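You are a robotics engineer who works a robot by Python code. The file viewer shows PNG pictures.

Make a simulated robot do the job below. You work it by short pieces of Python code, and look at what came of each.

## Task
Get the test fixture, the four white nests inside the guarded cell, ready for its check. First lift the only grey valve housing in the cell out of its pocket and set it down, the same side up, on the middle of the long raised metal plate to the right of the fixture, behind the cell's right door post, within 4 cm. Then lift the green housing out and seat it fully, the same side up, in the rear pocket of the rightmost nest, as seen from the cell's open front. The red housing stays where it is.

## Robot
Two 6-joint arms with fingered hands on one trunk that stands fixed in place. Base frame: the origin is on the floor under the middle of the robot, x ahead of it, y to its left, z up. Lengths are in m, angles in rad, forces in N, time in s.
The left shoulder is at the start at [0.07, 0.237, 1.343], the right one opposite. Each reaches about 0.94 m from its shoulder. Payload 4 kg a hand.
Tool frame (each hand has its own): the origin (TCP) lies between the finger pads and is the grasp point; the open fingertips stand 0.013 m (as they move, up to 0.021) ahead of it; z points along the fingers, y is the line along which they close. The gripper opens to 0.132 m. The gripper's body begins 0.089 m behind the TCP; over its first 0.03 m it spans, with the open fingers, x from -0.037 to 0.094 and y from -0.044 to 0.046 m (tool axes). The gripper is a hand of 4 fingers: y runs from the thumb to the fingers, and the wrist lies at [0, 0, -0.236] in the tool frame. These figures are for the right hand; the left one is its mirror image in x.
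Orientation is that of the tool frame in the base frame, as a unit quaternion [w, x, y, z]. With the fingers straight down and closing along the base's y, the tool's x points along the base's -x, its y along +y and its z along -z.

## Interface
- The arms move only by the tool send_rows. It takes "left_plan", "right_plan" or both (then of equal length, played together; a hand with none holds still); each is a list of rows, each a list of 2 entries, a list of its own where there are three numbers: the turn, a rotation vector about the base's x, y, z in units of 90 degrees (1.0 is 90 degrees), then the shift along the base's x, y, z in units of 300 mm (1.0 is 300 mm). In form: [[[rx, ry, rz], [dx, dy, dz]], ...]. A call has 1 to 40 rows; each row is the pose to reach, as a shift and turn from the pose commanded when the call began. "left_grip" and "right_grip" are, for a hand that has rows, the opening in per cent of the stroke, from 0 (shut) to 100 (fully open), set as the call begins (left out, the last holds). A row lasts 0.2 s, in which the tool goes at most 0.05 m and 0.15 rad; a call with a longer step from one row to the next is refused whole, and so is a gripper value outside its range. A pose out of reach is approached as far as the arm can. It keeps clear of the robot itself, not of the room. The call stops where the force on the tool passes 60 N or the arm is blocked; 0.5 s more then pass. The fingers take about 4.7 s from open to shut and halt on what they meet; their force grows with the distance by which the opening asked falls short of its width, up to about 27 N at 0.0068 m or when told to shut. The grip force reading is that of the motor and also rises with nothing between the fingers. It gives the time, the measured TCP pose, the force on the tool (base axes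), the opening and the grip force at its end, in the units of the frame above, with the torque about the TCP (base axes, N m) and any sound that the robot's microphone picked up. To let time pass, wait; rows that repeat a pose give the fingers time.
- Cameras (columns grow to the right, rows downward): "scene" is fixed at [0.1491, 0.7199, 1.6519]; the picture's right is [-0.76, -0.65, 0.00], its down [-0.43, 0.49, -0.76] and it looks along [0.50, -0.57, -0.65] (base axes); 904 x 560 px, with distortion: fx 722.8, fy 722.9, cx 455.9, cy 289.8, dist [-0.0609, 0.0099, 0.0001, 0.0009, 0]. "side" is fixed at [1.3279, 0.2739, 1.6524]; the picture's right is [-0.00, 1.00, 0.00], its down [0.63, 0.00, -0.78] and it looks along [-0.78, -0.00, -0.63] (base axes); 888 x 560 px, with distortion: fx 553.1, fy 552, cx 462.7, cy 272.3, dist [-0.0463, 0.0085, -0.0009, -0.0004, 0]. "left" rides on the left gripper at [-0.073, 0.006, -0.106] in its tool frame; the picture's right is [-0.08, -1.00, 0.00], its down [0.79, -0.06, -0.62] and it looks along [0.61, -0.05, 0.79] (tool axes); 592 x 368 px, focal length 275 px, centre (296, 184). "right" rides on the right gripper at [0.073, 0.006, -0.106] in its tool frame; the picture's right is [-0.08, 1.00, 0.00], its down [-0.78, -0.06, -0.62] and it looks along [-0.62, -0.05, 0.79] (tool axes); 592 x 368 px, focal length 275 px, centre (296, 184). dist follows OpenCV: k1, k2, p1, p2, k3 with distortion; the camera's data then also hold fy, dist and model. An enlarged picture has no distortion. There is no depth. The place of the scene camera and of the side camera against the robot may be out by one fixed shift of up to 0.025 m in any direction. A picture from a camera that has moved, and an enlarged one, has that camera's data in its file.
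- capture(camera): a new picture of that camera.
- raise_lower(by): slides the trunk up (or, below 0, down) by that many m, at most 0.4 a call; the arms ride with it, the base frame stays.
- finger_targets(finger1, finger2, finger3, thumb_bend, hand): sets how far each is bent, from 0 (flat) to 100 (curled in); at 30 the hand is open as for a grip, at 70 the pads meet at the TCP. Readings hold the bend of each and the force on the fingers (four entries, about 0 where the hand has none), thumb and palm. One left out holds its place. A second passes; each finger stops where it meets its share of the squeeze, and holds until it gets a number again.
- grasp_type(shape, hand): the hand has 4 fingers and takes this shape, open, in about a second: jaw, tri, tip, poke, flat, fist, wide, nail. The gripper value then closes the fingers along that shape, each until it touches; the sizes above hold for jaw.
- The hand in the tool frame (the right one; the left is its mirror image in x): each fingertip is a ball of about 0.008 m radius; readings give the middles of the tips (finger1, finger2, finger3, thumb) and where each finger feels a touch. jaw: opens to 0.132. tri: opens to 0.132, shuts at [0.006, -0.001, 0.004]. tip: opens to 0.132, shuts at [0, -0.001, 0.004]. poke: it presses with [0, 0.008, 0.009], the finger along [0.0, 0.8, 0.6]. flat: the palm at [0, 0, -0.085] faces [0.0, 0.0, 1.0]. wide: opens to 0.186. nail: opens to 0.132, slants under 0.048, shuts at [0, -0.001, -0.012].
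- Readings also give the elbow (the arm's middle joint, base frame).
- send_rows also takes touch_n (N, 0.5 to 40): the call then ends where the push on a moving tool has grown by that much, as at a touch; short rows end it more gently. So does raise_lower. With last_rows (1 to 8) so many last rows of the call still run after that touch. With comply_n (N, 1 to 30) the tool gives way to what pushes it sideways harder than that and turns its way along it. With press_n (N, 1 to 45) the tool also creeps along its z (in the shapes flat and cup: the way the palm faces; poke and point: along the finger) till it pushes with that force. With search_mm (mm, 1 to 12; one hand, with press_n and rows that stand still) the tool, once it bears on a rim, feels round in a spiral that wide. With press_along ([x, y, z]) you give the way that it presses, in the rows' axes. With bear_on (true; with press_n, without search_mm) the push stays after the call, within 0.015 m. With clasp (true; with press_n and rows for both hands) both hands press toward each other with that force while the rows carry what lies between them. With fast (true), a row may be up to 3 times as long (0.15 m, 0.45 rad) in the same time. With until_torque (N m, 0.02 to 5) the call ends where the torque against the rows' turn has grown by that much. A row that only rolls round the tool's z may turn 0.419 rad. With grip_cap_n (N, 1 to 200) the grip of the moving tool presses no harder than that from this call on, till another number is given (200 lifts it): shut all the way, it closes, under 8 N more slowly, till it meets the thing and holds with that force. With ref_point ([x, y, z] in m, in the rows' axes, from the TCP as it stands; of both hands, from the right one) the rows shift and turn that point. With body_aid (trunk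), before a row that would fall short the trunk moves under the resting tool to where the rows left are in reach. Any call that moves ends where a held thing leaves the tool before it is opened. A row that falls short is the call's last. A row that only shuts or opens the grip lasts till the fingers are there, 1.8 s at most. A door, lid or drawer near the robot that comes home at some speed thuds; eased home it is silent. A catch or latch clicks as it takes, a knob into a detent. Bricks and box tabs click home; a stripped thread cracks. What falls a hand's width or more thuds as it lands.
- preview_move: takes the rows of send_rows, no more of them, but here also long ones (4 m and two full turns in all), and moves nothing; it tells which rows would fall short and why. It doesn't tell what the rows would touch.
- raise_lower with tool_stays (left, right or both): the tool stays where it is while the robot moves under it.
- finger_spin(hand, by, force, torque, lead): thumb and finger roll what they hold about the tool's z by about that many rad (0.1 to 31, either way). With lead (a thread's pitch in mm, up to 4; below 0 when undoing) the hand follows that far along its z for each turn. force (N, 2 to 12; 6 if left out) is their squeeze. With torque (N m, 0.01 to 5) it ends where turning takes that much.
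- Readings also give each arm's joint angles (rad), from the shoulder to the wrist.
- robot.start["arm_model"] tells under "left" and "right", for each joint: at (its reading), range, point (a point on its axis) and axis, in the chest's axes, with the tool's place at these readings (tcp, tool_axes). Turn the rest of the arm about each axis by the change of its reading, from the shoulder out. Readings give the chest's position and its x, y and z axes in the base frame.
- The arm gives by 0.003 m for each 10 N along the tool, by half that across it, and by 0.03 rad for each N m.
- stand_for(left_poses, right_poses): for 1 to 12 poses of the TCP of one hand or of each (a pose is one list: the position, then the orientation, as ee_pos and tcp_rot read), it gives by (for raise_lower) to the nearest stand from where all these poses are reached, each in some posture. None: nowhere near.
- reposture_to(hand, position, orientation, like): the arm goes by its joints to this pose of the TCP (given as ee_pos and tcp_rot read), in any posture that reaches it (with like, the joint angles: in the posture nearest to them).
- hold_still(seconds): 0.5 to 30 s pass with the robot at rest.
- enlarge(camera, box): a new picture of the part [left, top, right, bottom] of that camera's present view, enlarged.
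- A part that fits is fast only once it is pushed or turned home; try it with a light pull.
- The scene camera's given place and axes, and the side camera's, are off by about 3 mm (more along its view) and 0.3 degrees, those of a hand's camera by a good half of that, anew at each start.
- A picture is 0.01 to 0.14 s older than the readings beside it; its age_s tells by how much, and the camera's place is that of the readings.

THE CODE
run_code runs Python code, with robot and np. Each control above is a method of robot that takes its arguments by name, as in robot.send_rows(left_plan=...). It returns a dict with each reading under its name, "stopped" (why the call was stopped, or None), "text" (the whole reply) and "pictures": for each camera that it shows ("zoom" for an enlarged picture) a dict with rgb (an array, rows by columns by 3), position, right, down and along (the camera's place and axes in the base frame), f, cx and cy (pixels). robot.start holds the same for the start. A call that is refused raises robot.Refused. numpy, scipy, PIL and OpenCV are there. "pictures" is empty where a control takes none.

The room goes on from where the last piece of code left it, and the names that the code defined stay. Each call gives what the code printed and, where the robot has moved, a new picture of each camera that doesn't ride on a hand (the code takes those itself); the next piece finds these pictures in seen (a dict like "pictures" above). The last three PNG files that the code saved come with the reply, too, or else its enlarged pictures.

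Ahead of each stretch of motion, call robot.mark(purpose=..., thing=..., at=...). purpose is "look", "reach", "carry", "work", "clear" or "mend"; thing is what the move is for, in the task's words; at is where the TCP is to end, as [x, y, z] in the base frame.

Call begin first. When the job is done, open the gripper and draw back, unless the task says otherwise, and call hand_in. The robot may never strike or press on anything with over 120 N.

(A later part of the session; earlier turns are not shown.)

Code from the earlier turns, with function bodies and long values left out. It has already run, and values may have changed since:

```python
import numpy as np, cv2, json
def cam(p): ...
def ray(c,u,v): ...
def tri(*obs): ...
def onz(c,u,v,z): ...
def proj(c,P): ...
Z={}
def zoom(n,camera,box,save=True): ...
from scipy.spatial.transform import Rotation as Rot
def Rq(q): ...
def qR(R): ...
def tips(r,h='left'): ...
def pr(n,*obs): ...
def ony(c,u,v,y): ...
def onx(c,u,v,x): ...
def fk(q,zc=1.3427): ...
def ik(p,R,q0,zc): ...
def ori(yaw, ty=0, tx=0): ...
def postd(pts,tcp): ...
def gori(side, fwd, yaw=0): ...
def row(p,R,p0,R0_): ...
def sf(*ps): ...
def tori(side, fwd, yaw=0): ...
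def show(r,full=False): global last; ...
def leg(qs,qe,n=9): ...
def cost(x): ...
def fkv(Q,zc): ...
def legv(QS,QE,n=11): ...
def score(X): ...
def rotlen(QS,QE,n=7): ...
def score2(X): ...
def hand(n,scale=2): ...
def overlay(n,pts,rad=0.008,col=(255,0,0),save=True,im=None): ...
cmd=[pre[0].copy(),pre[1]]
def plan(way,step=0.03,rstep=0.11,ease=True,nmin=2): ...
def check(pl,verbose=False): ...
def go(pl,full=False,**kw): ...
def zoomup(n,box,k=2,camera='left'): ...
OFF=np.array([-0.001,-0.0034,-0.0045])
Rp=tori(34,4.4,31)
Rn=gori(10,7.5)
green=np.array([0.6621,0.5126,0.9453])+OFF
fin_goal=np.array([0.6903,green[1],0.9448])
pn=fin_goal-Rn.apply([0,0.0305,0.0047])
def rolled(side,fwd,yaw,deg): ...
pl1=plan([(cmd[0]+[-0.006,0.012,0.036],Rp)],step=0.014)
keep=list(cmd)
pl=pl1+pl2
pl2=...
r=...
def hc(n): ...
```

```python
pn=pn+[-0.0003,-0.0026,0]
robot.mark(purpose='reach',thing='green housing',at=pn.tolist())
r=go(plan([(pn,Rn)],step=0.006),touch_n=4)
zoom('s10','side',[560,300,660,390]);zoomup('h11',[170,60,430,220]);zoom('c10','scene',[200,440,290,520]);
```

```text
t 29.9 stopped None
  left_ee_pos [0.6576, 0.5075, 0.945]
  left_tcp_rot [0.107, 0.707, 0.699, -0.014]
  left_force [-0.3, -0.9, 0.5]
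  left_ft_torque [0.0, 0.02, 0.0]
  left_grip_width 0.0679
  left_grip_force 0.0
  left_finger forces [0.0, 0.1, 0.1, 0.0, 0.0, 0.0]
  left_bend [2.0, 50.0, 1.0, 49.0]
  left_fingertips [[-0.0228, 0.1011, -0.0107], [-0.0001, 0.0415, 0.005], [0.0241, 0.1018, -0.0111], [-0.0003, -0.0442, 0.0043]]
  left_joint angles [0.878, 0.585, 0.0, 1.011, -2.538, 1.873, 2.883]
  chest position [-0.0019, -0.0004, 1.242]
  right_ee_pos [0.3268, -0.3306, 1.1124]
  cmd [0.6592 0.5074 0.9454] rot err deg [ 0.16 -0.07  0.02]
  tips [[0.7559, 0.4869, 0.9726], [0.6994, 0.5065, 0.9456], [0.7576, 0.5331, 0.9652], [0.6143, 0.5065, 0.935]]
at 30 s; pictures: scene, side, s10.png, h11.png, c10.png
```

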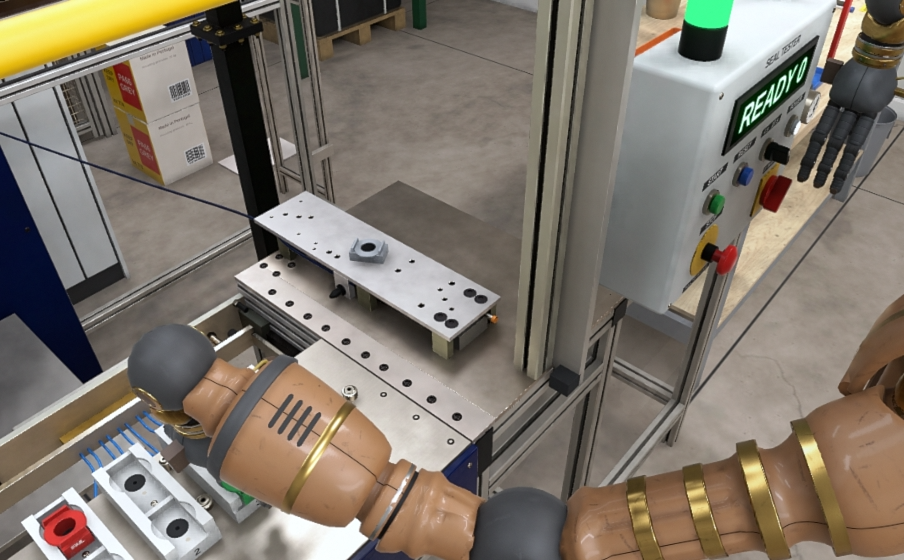

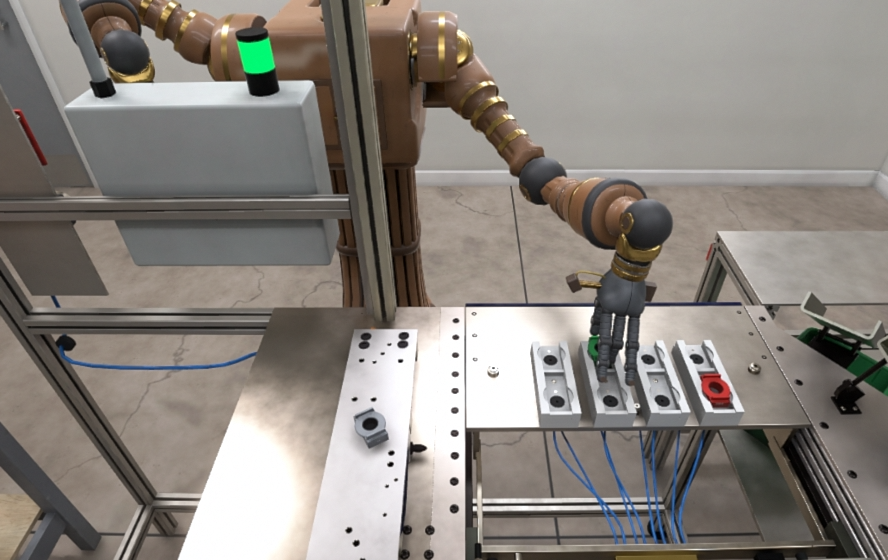

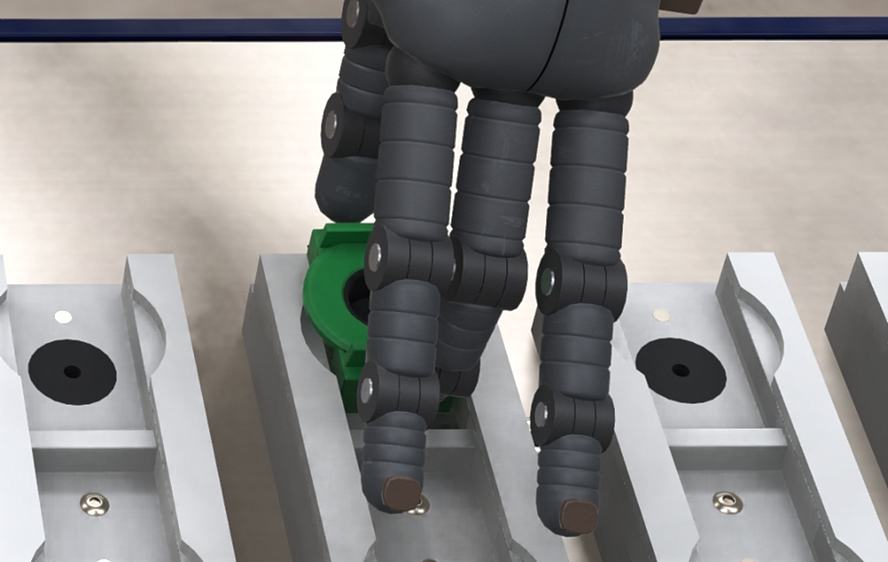

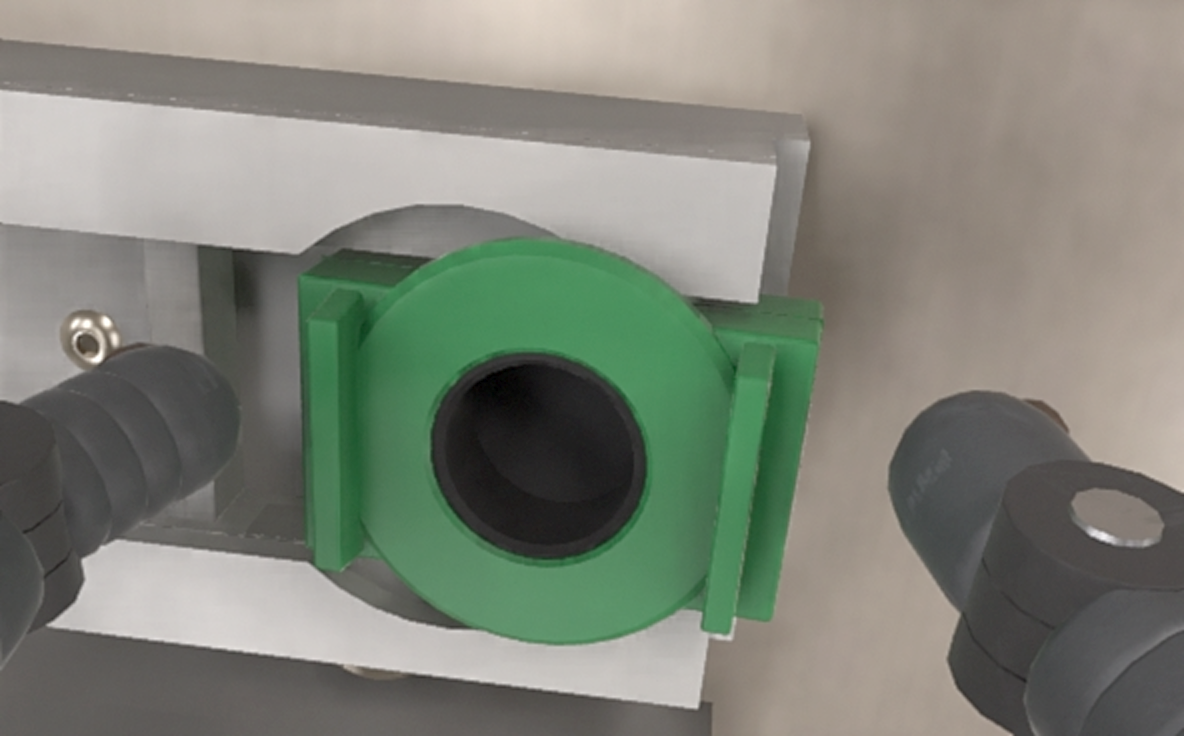

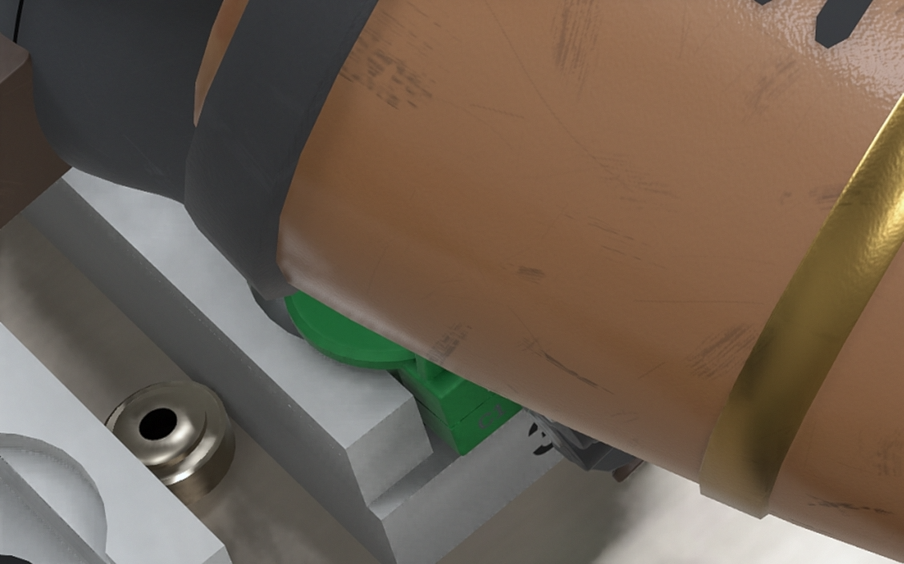

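```python
pn=cmd[0]+[0.001,0.0003,0.0003]
r=go([(pn,Rn)]*6,left_grip=27,grip_cap_n=10);print(r.get('left_touch'))
zoom('s11','side',[560,300,660,390]);zoomup('h12',[170,60,430,220]);
```

```text
t 31.6 stopped None
  left_ee_pos [0.6598, 0.5078, 0.9448]
  left_tcp_rot [0.107, 0.707, 0.699, -0.015]
  left_force [-0.8, 0.4, 0.3]
  left_ft_torque [-0.01, 0.03, -0.01]
  left_grip_width 0.0455
  left_grip_force 9.9
  left_finger forces [0.0, 9.7, 0.0, 0.1, 9.2, 0.0]
  left_bend [23.0, 57.0, 21.0, 56.0]
  left_fingertips [[-0.0229, 0.0809, 0.0018], [0.0004, 0.0301, 0.0054], [0.0228, 0.0832, 0.0016], [0.0, -0.0324, 0.0043]]
  left_joint angles [0.88, 0.583, 0.0, 1.011, -2.539, 1.873, 2.883]
  chest position [0.0014, 0.0001, 1.242]
  right_ee_pos [0.3302, -0.3323, 1.111]
  cmd [0.6602 0.5077 0.9457] rot err deg [0.08 0.01 0.01]
  tips [[0.7397, 0.4849, 0.9575], [0.6903, 0.5073, 0.9434], [0.743, 0.53, 0.9502], [0.6282, 0.5071, 0.9364]]
[None, [0.0005, 0.025, 0.0051], None, [0.0, -0.0258, 0.0043]]
at 32 s; pictures: scene, side, s11.png, h12.png
```

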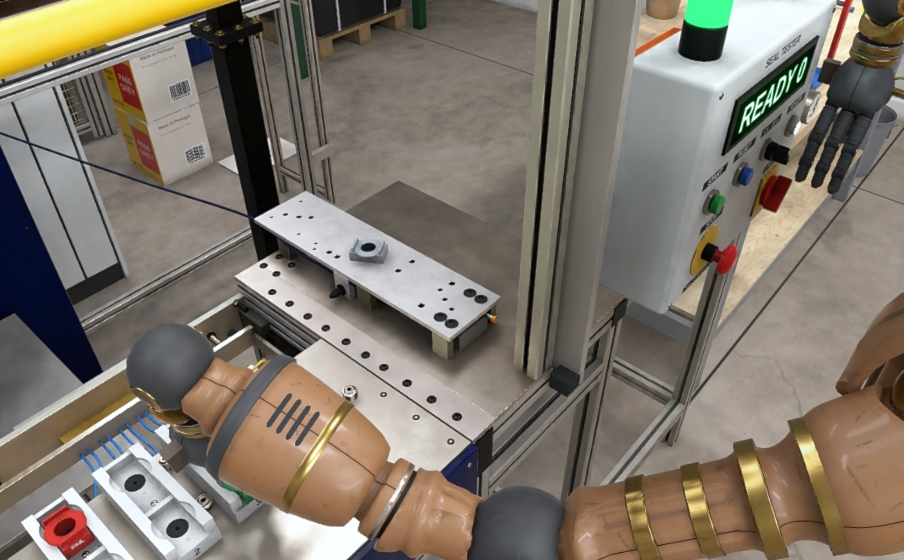

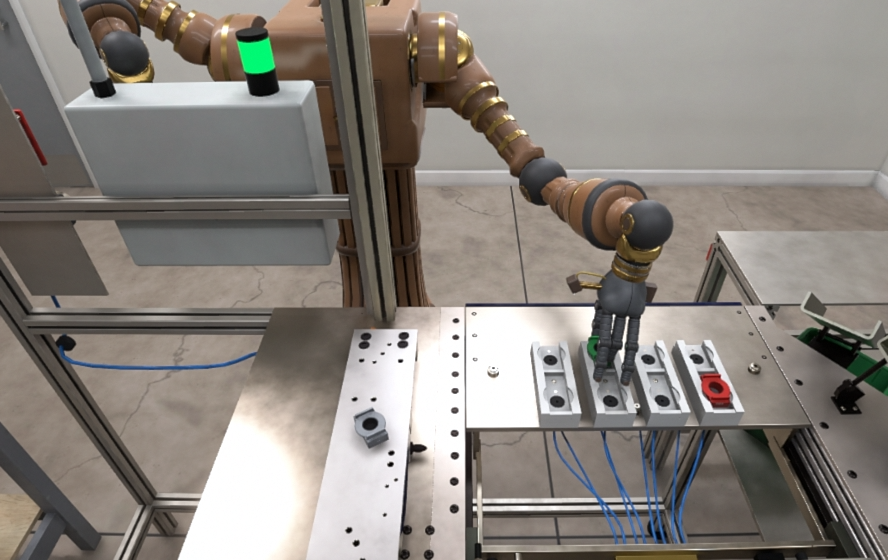

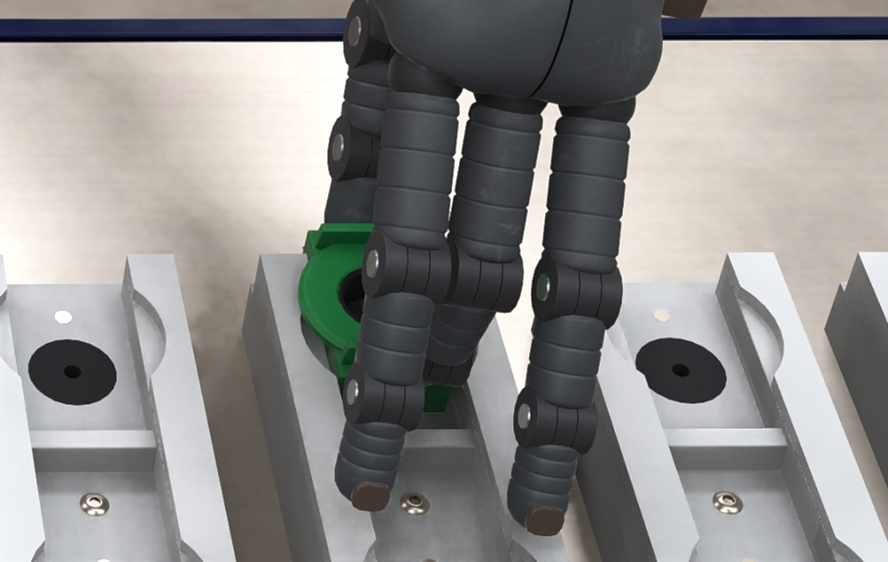

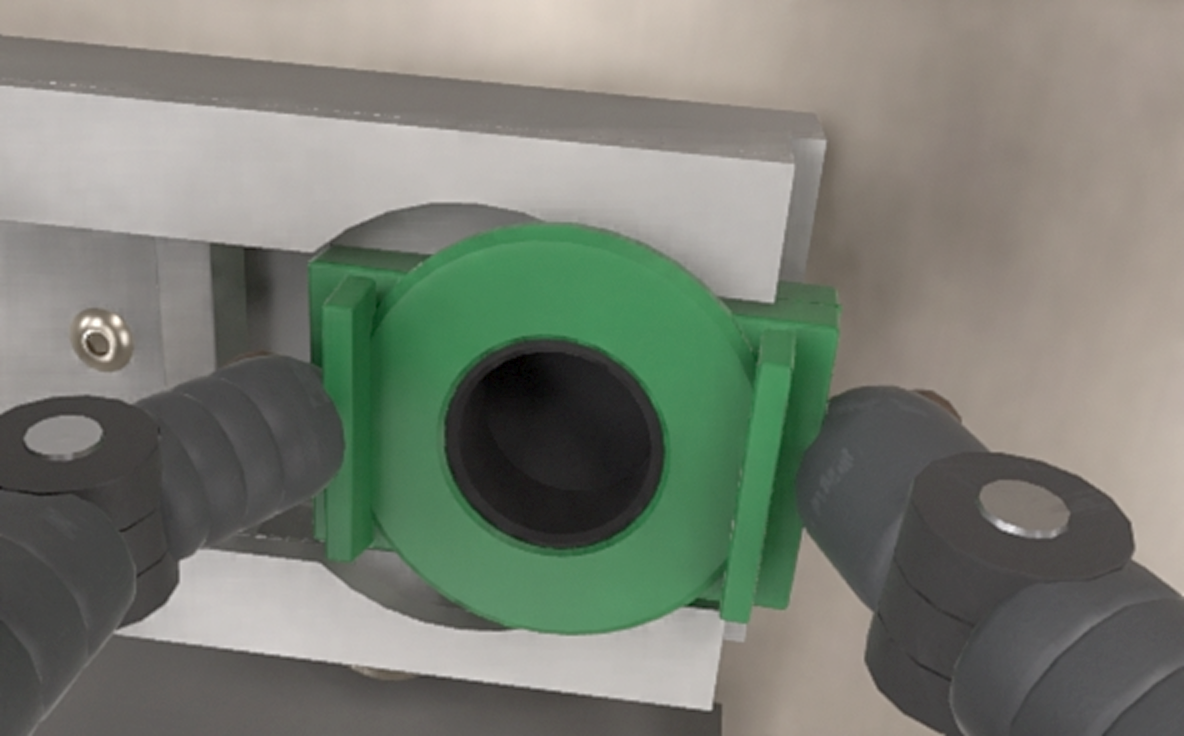

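```python
Hg=onz(hc('h12'),555,443,0.9408);print(Hg)
Hc=Rn.inv().apply(Hg-np.array(last['left_ee_pos']))
Rs=gori(10,12.1)
seat=np.array([0.7608,0.4192,0.9388])
ps=seat-Rs.apply(Hc);print(ps)
p_=cmd[0].copy()
pl1=[(p_+[0,0,d],Rn) for d in (0.003,0.009,0.016,0.023)]
keep=list(cmd);cmd[0],cmd[1]=pl1[-1]
pl2=plan([(p_+[0.008,-0.006,0.035],gori(10,8.5)),(ps+[-0.008,0.006,0.036],Rs),(ps+[0,0,0.022],Rs)],step=0.016)
cmd[0],cmd[1]=keep
pl=pl1+pl2
if check(pl):
    robot.mark(purpose='carry',thing='green housing',at=ps.tolist())
    r=go(pl);print(r.get('left_touch'))
    zoom('s12','side',[510,345,610,435]);zoomup('h13',[170,60,430,220]);zoom('c12','scene',[195,345,305,435]);
```

```text
[0.6603 0.5067 0.9408]
[0.76   0.4203 0.9427]
rows 15 ik err 0.0 post [0.232 0.233 0.349] joint margin 0.086
every row is in reach
left fingertips at the last pose, as now bent (base frame): [[0.839, 0.397, 0.984], [0.79, 0.419, 0.967], [0.843, 0.442, 0.977], [0.729, 0.42, 0.954]]
t 35.1 stopped None
  left_ee_pos [0.7601, 0.4184, 0.9641]
  left_tcp_rot [0.135, 0.707, 0.694, 0.012]
  left_force [-0.2, 0.4, -0.9]
  left_ft_torque [-0.02, 0.0, -0.02]
  left_grip_width 0.0455
  left_grip_force 10.5
  left_finger forces [0.0, 9.7, 0.1, 0.1, 9.2, 0.1]
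  left_bend [26.0, 57.0, 23.0, 56.0]
  left_fingertips [[-0.0227, 0.0779, 0.0049], [0.0004, 0.0301, 0.0054], [0.0224, 0.081, 0.0036], [0.0, -0.0324, 0.0043]]
  left_joint angles [1.141, 0.354, 0.0, 0.682, -2.763, 1.688, 2.883]
  chest position [0.0015, 0.0002, 1.242]
  right_ee_pos [0.3302, -0.3323, 1.111]
  cmd [0.76   0.4203 0.9647] rot err deg [-0.03  0.12 -0.01]
  tips [[0.8365, 0.3952, 0.9794], [0.7907, 0.4178, 0.9651], [0.8409, 0.4398, 0.9736], [0.7293, 0.4177, 0.9532]]
[None, [-0.0005, 0.0245, 0.0052], None, [-0.0003, -0.0259, 0.0054]]
at 35 s; pictures: scene, side, s12.png, h13.png, c12.png
```

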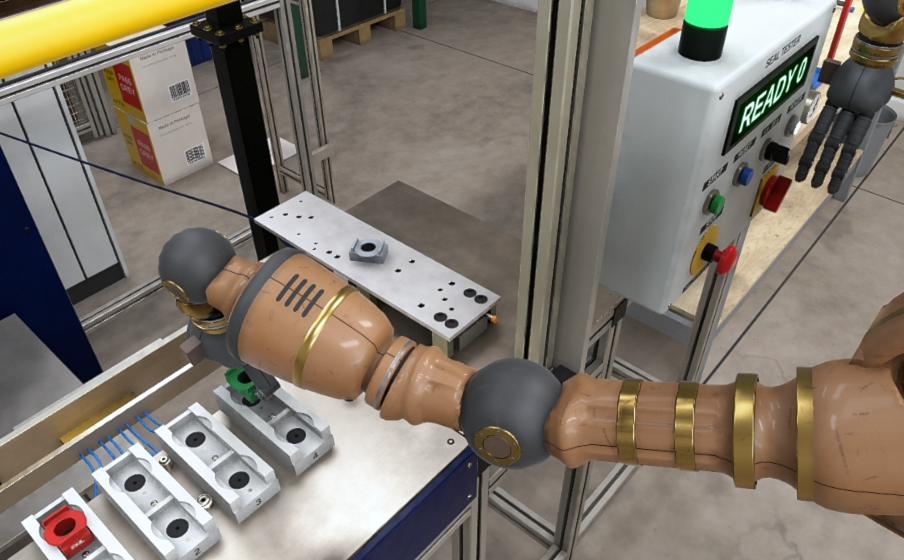

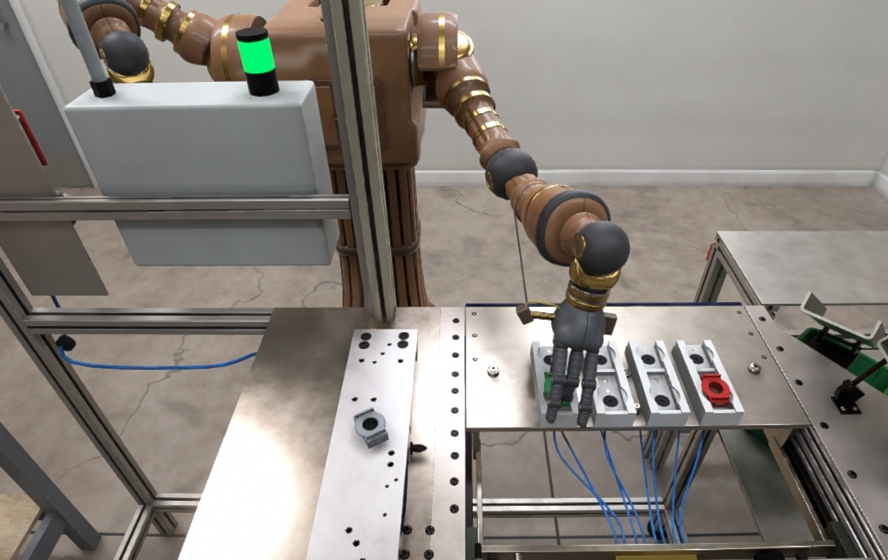

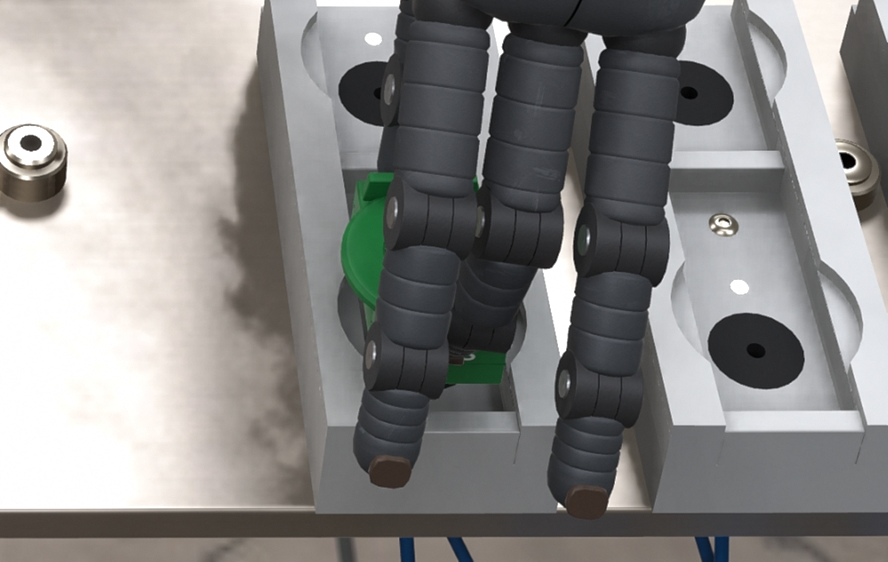

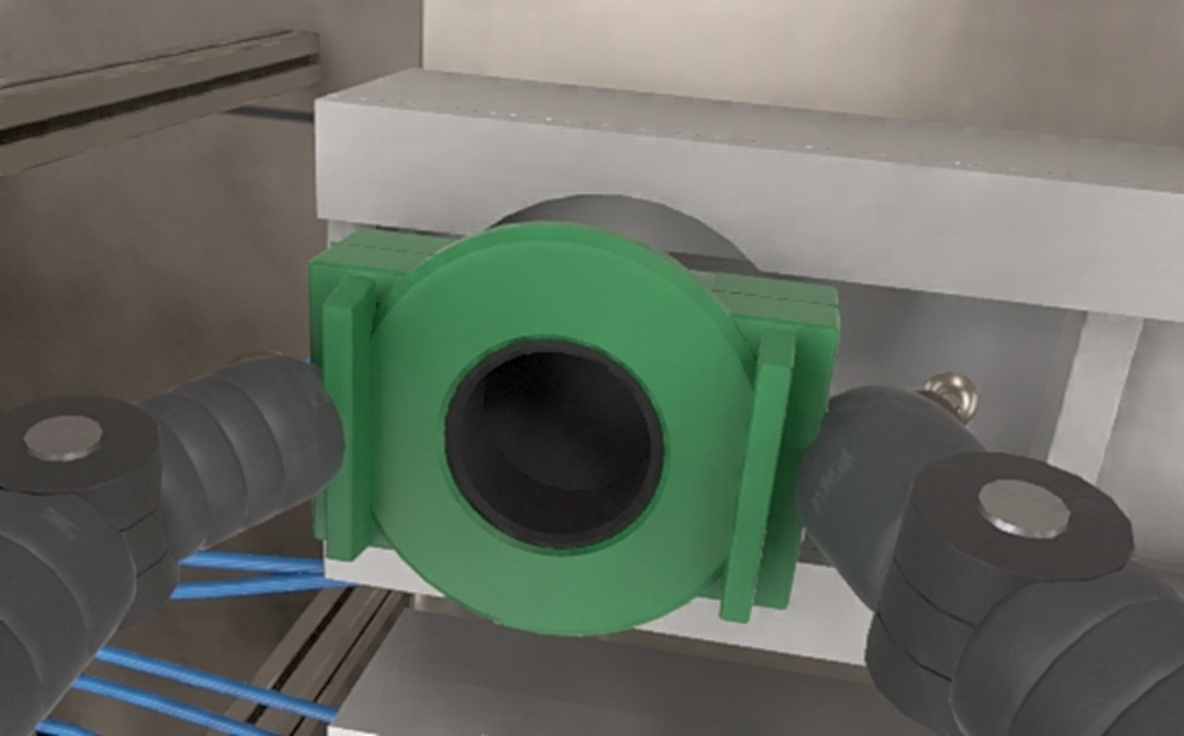

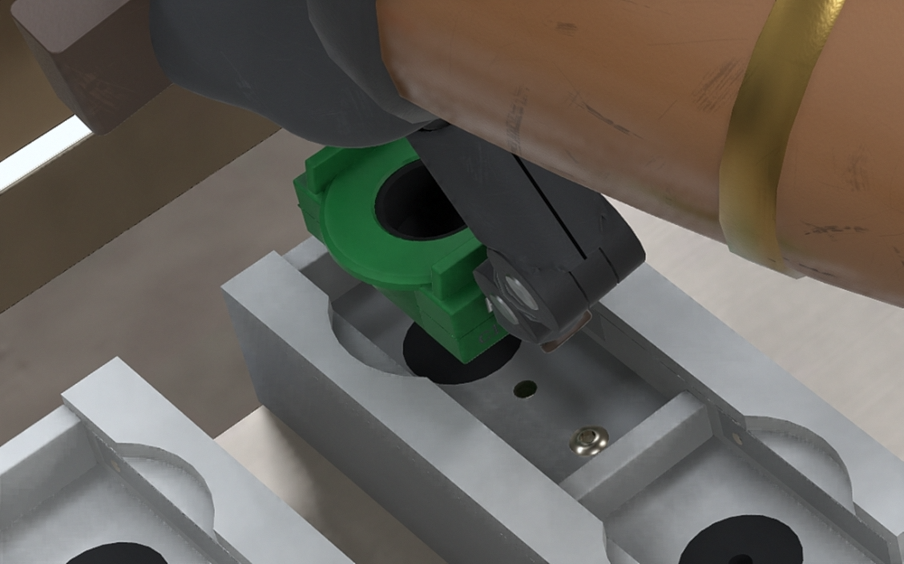

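```python
c=hc('h13');zt=(np.array(last['left_ee_pos'])+Rs.apply(Hc))[2];print(zt)
for n,uv,z in [('nest rear -y outer',(314,98),0.938),('nest rear -y inner',(317,217),0.938),('inner edge front',(1184,322),0.938),('nest rear +y outer',(325,582),0.938),('+y outer front',(865,667),0.938),('+y inner',(800,562),0.938),('relief front',(760,271),0.938),('top centre',(555,443),zt),('bottom rear -y',(357,229),zt-0.0173),('bottom front -y',(836,288),zt-0.0173),('rear rib',(325,307),zt+0.0062),('rear rib',(327,558),zt+0.0062),('front rib',(791,366),zt+0.0062),('front rib',(749,622),zt+0.0062)]:
    print(f'{n:22s}',onz(c,*uv,z))
c=Z['c12']
print('scene: nest',onz(c,221,287,0.9425),'housing bottom front +y',onz(c,465,364,0.9425+zt-0.0173-0.938),'top rear +y',onz(c,293,181,0.9425+zt-0.002-0.938))
```

```text
0.9601504427079537
nest rear -y outer     [0.7968 0.389  0.938 ]
nest rear -y inner     [0.7968 0.4026 0.938 ]
inner edge front       [0.6969 0.4023 0.938 ]
nest rear +y outer     [0.7967 0.4528 0.938 ]
+y outer front         [0.7224 0.4521 0.938 ]
+y inner               [0.7331 0.4384 0.938 ]
relief front           [0.7434 0.4025 0.938 ]
top centre             [0.7616 0.4179 0.9602]
bottom rear -y         [0.79   0.4022 0.9429]
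bottom front -y        [0.7347 0.4021 0.9429]
rear rib               [0.7849 0.4044 0.9664]
rear rib               [0.7852 0.4329 0.9664]
front rib              [0.7384 0.4041 0.9664]
front rib              [0.7384 0.4323 0.9664]
scene: nest [0.798  0.4546 0.9425] housing bottom front +y [0.738  0.436  0.9474] top rear +y [0.793  0.4351 0.9627]
at 35 s; pictures: none, as the robot has not moved
```

```python
tgt=np.array([0.7583,0.4210])
robot.mark(purpose='carry',thing='green housing',at=[0.7585,0.4212,0.9425])
r=go([(np.array([0.7588,0.4212,0.9632]),Rs),(np.array([0.7586,0.4212,0.9612]),Rs)],touch_n=3)
err=np.array(r['left_ee_pos'][:2])-tgt;print('err',err)
if not r['stopped'] and abs(err[1])<0.001 and abs(err[0])<0.0016:
    r=go([(np.array([0.7586,0.4212,z]),Rs) for z in (0.959,0.9565,0.954,0.951,0.948,0.946,0.9445,0.943,0.9415,0.940,0.9385)],touch_n=3)
    print(r.get('left_touch'));print([l for l in r['text'].split('\n') if not l.startswith(('left_','right_'))])
zoom('s13','side',[510,345,610,435]);zoomup('h14',[170,60,430,220]);zoom('c13','scene',[195,345,305,435]);
```

```text
t 36.1 stopped None
  left_ee_pos [0.7575, 0.4187, 0.9626]
  left_tcp_rot [0.135, 0.707, 0.694, 0.012]
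  left_force [-0.5, -1.1, 0.3]
  left_ft_torque [0.02, 0.0, 0.03]
  left_grip_width 0.0455
  left_grip_force 9.9
  left_finger forces [0.1, 9.7, 0.0, 0.0, 9.1, 0.0]
  left_bend [26.0, 57.0, 23.0, 56.0]
  left_fingertips [[-0.0227, 0.0779, 0.0049], [0.0004, 0.0301, 0.0054], [0.0224, 0.081, 0.0036], [0.0, -0.0324, 0.0043]]
  left_joint angles [1.133, 0.358, 0.0, 0.686, -2.759, 1.684, 2.883]
  chest position [-0.0004, 0.0004, 1.2422]
  right_ee_pos [0.3281, -0.3326, 1.1113]
  cmd [0.7586 0.4212 0.9612] rot err deg [-0.03  0.12 -0.01]
  tips [[0.8339, 0.3955, 0.9779], [0.7881, 0.4181, 0.9636], [0.8383, 0.4401, 0.9721], [0.7267, 0.418, 0.9517]]
err [-0.0008 -0.0023]
at 36 s; pictures: scene, side, s13.png, h14.png, c13.png
```

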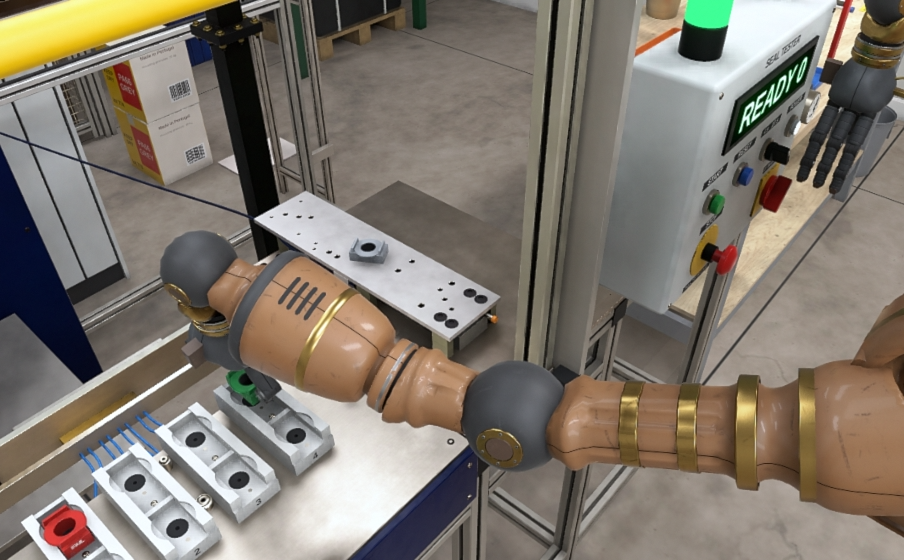

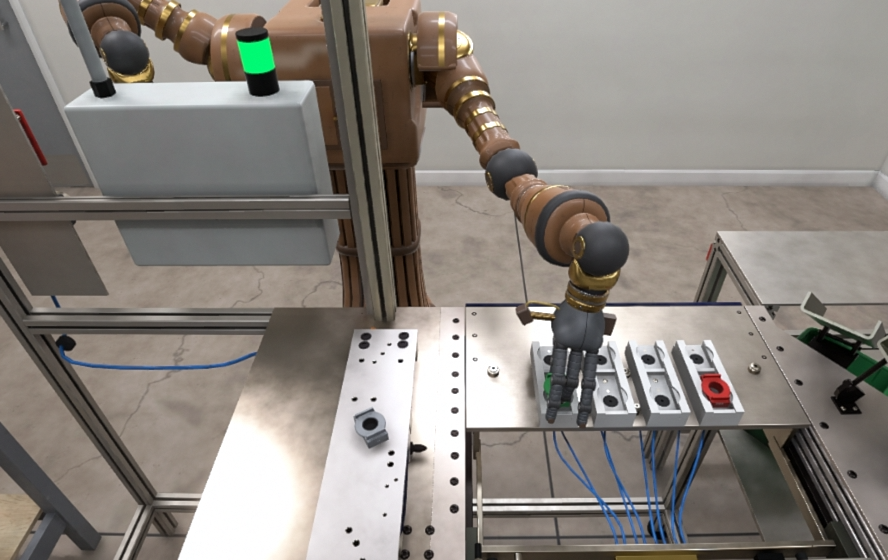

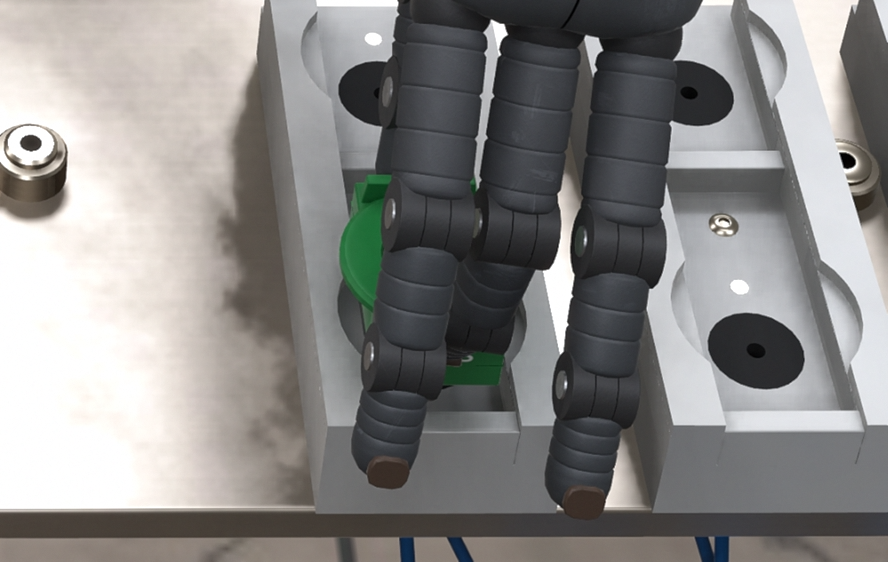

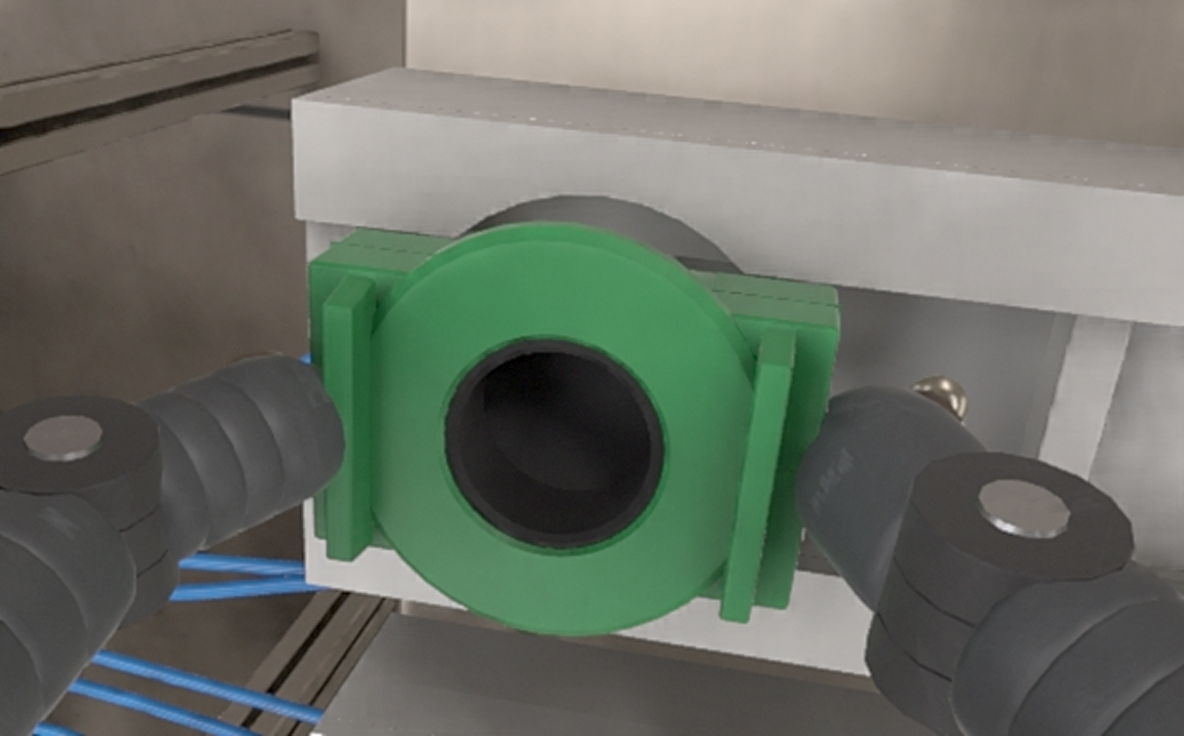

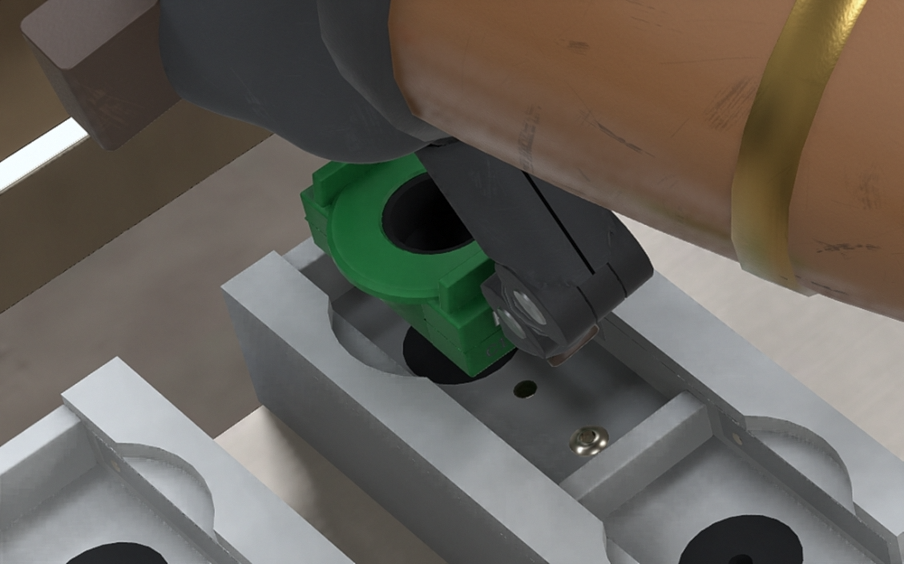

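```python
r=go([(np.array([0.7588,0.4238,0.9608]),Rs),(np.array([0.7588,0.4238,0.9595]),Rs)],touch_n=3)
err=np.array(r['left_ee_pos'][:2])-tgt;print('err',err)
if not r['stopped'] and -0.0008<err[1]<0.0015 and abs(err[0])<0.0016:
    r=go([(np.array([0.7588,0.4238,z]),Rs) for z in (0.957,0.9545,0.951,0.948,0.946,0.9445,0.943,0.9415,0.940,0.9385)],touch_n=3)
    print(r.get('left_touch'));print([l for l in r['text'].split('\n') if not l.startswith(('left_','right_'))])
zoom('s14','side',[510,345,610,435]);zoomup('h15',[170,60,430,220]);zoom('c14','scene',[195,345,305,435]);
```

```text
t 37.1 stopped None
  left_ee_pos [0.7595, 0.4231, 0.9587]
  left_tcp_rot [0.135, 0.707, 0.694, 0.012]
  left_force [0.0, 0.3, 0.2]
  left_ft_torque [0.0, -0.01, 0.0]
  left_grip_width 0.0455
  left_grip_force 10.2
  left_finger forces [0.0, 9.7, 0.1, 0.1, 9.2, 0.0]
  left_bend [26.0, 57.0, 23.0, 56.0]
  left_fingertips [[-0.0227, 0.0779, 0.0049], [0.0004, 0.0301, 0.0054], [0.0224, 0.081, 0.0036], [0.0, -0.0324, 0.0043]]
  left_joint angles [1.14, 0.36, 0.0, 0.663, -2.761, 1.672, 2.875]
  chest position [0.0012, -0.0001, 1.2439]
  right_ee_pos [0.3296, -0.3325, 1.1111]
  cmd [0.7588 0.4238 0.9595] rot err deg [-0.03  0.12 -0.01]
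  tips [[0.8359, 0.3999, 0.974], [0.7901, 0.4225, 0.9597], [0.8403, 0.4445, 0.9682], [0.7287, 0.4224, 0.9478]]
err [0.0012 0.0021]
at 37 s; pictures: scene, side, s14.png, h15.png, c14.png
```

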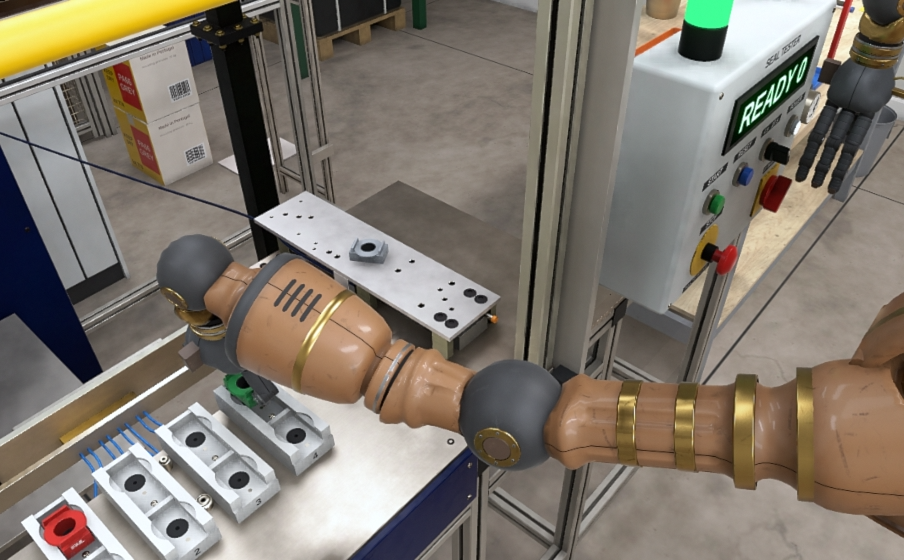

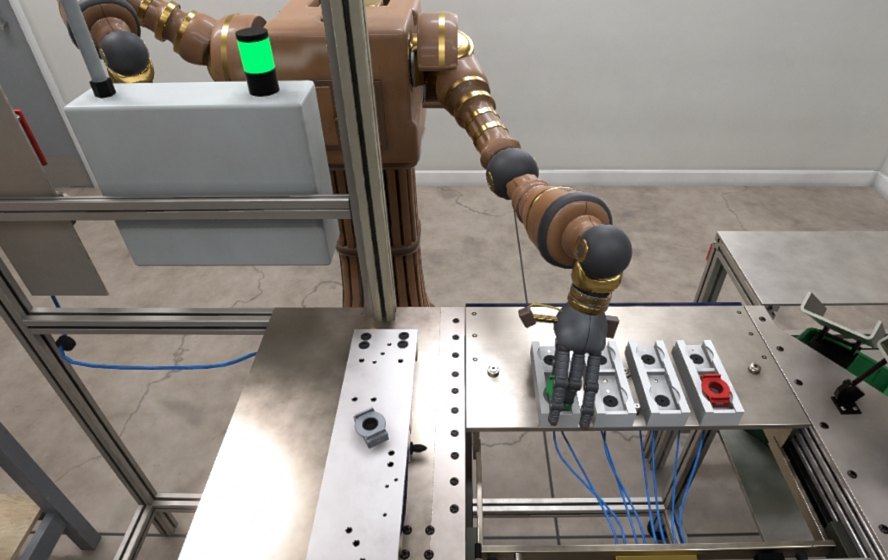

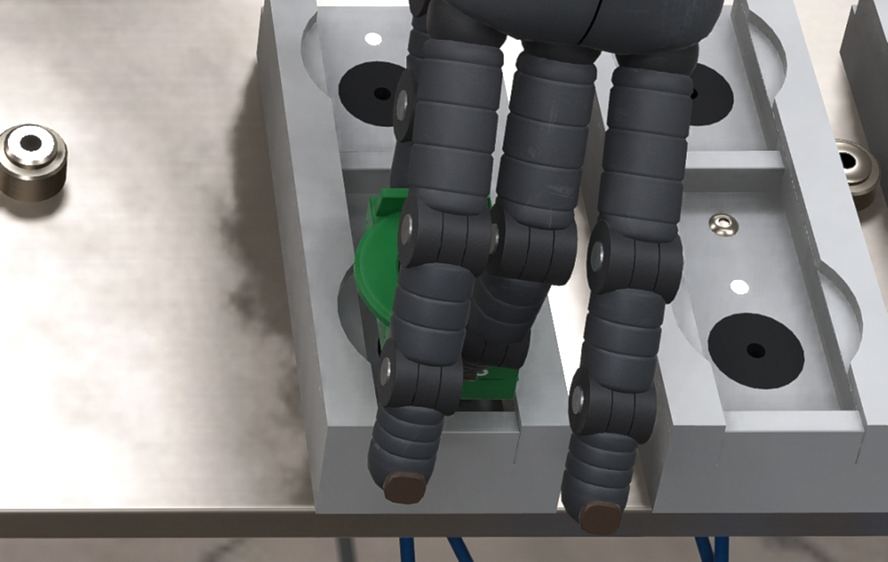

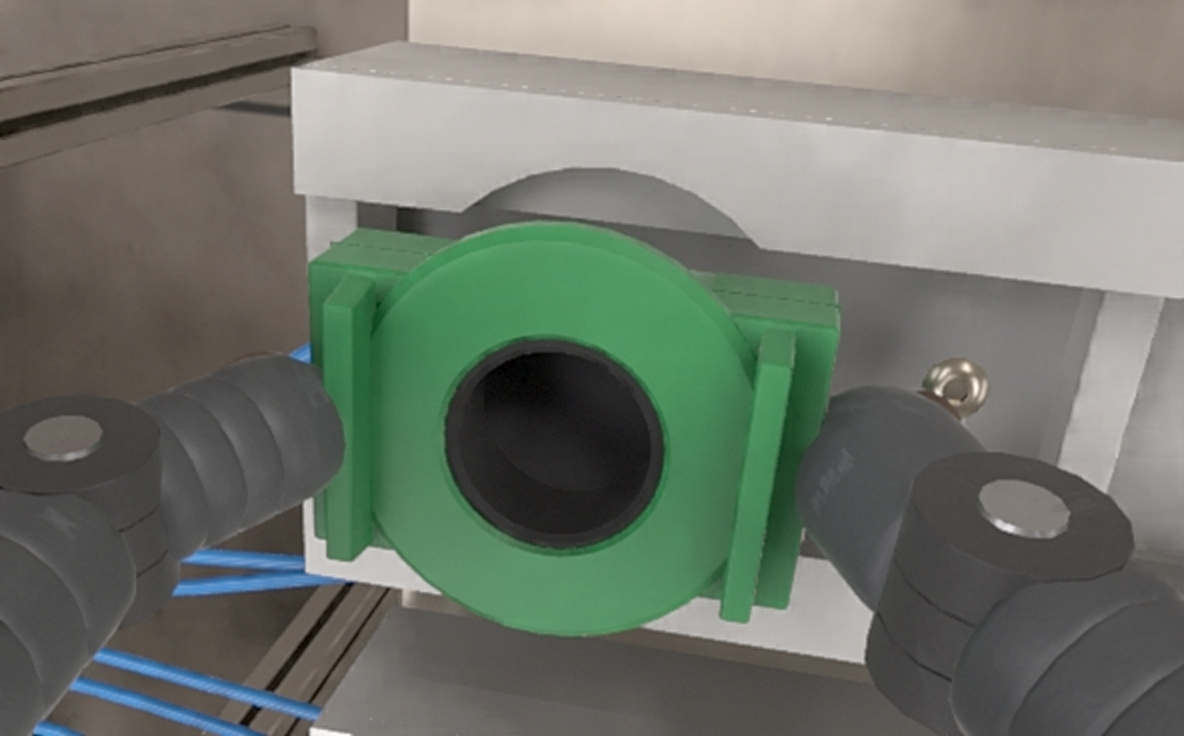

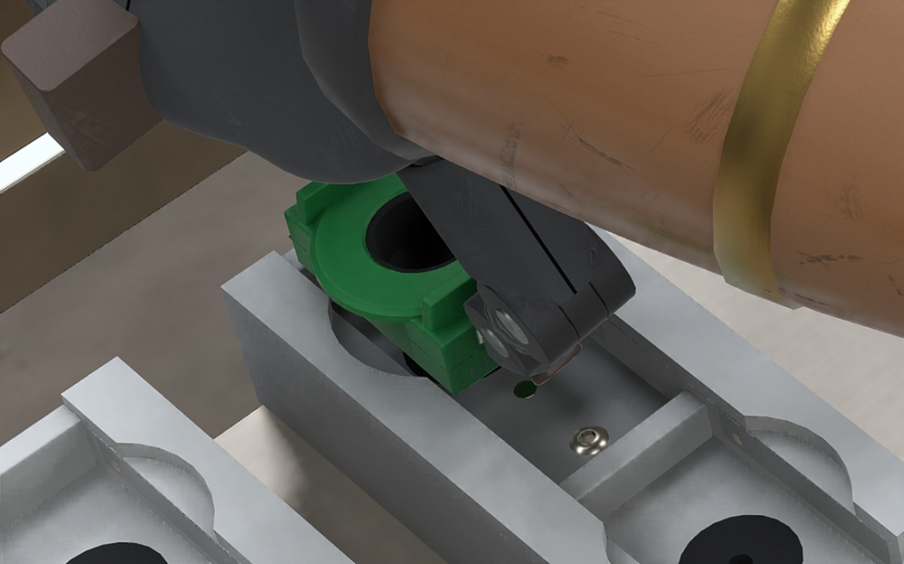

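```python
r=go([(np.array([0.7584,0.4219,z]),Rs) for z in (0.958,0.9555,0.952,0.949,0.9465,0.9445,0.943,0.9415,0.940,0.9385)],touch_n=3)
print(r.get('left_touch'));print([l for l in r['text'].split('\n') if not l.startswith(('left_','right_'))])
zoom('s15','side',[510,345,610,435]);zoomup('h16',[170,60,430,220]);zoom('c15','scene',[195,345,305,435]);
```

```text
t 39.4 stopped stopped in row 9 (left hand): the force on the tool changed by as much as was asked; the commanded pose now lies on the row's line, as far along as the tool got
  left_ee_pos [0.7595, 0.4209, 0.9426]
  left_tcp_rot [0.135, 0.707, 0.694, 0.012]
  left_force [-0.5, -0.3, 0.7]
  left_ft_torque [0.01, 0.02, 0.01]
  left_grip_width 0.0456
  left_grip_force 9.9
  left_finger forces [0.0, 9.9, 0.0, 0.0, 9.2, 0.0]
  left_bend [26.0, 57.0, 23.0, 56.0]
  left_fingertips [[-0.0227, 0.0779, 0.0049], [0.0004, 0.0301, 0.0054], [0.0224, 0.081, 0.0036], [0.0, -0.0324, 0.0043]]
  left_joint angles [1.119, 0.356, 0.0, 0.656, -2.758, 1.644, 2.869]
  chest position [0.0012, -0.0003, 1.2439]
  right_ee_pos [0.3294, -0.3329, 1.111]
  cmd [0.7595 0.4209 0.9426] rot err deg [-0.03  0.12 -0.01]
  tips [[0.8359, 0.3977, 0.9579], [0.7901, 0.4203, 0.9436], [0.8403, 0.4423, 0.9521], [0.7287, 0.4202, 0.9317]]
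[None, [0.0003, 0.0249, 0.0052], None, [0.0008, -0.0258, 0.005]]
['time: 39.4', "left joints allow a turn about the tool's z of: [5.76, 0.0]", 'trunk travel left (down, up): [-0.725, 0.215]', 'chest position: [0.0012, -0.0003, 1.2439]', 'chest axes: [[1.0, 0.0, -0.0003], [0.0, 1.0, 0.0001], [0.0003, -0.0001, 1.0]]', "stopped in row 9 (left hand): the force on the tool changed by as much as was asked; the commanded pose now lies on the row's line, as far along as the tool got"]
at 39 s; pictures: scene, side, s15.png, h16.png, c15.png
```

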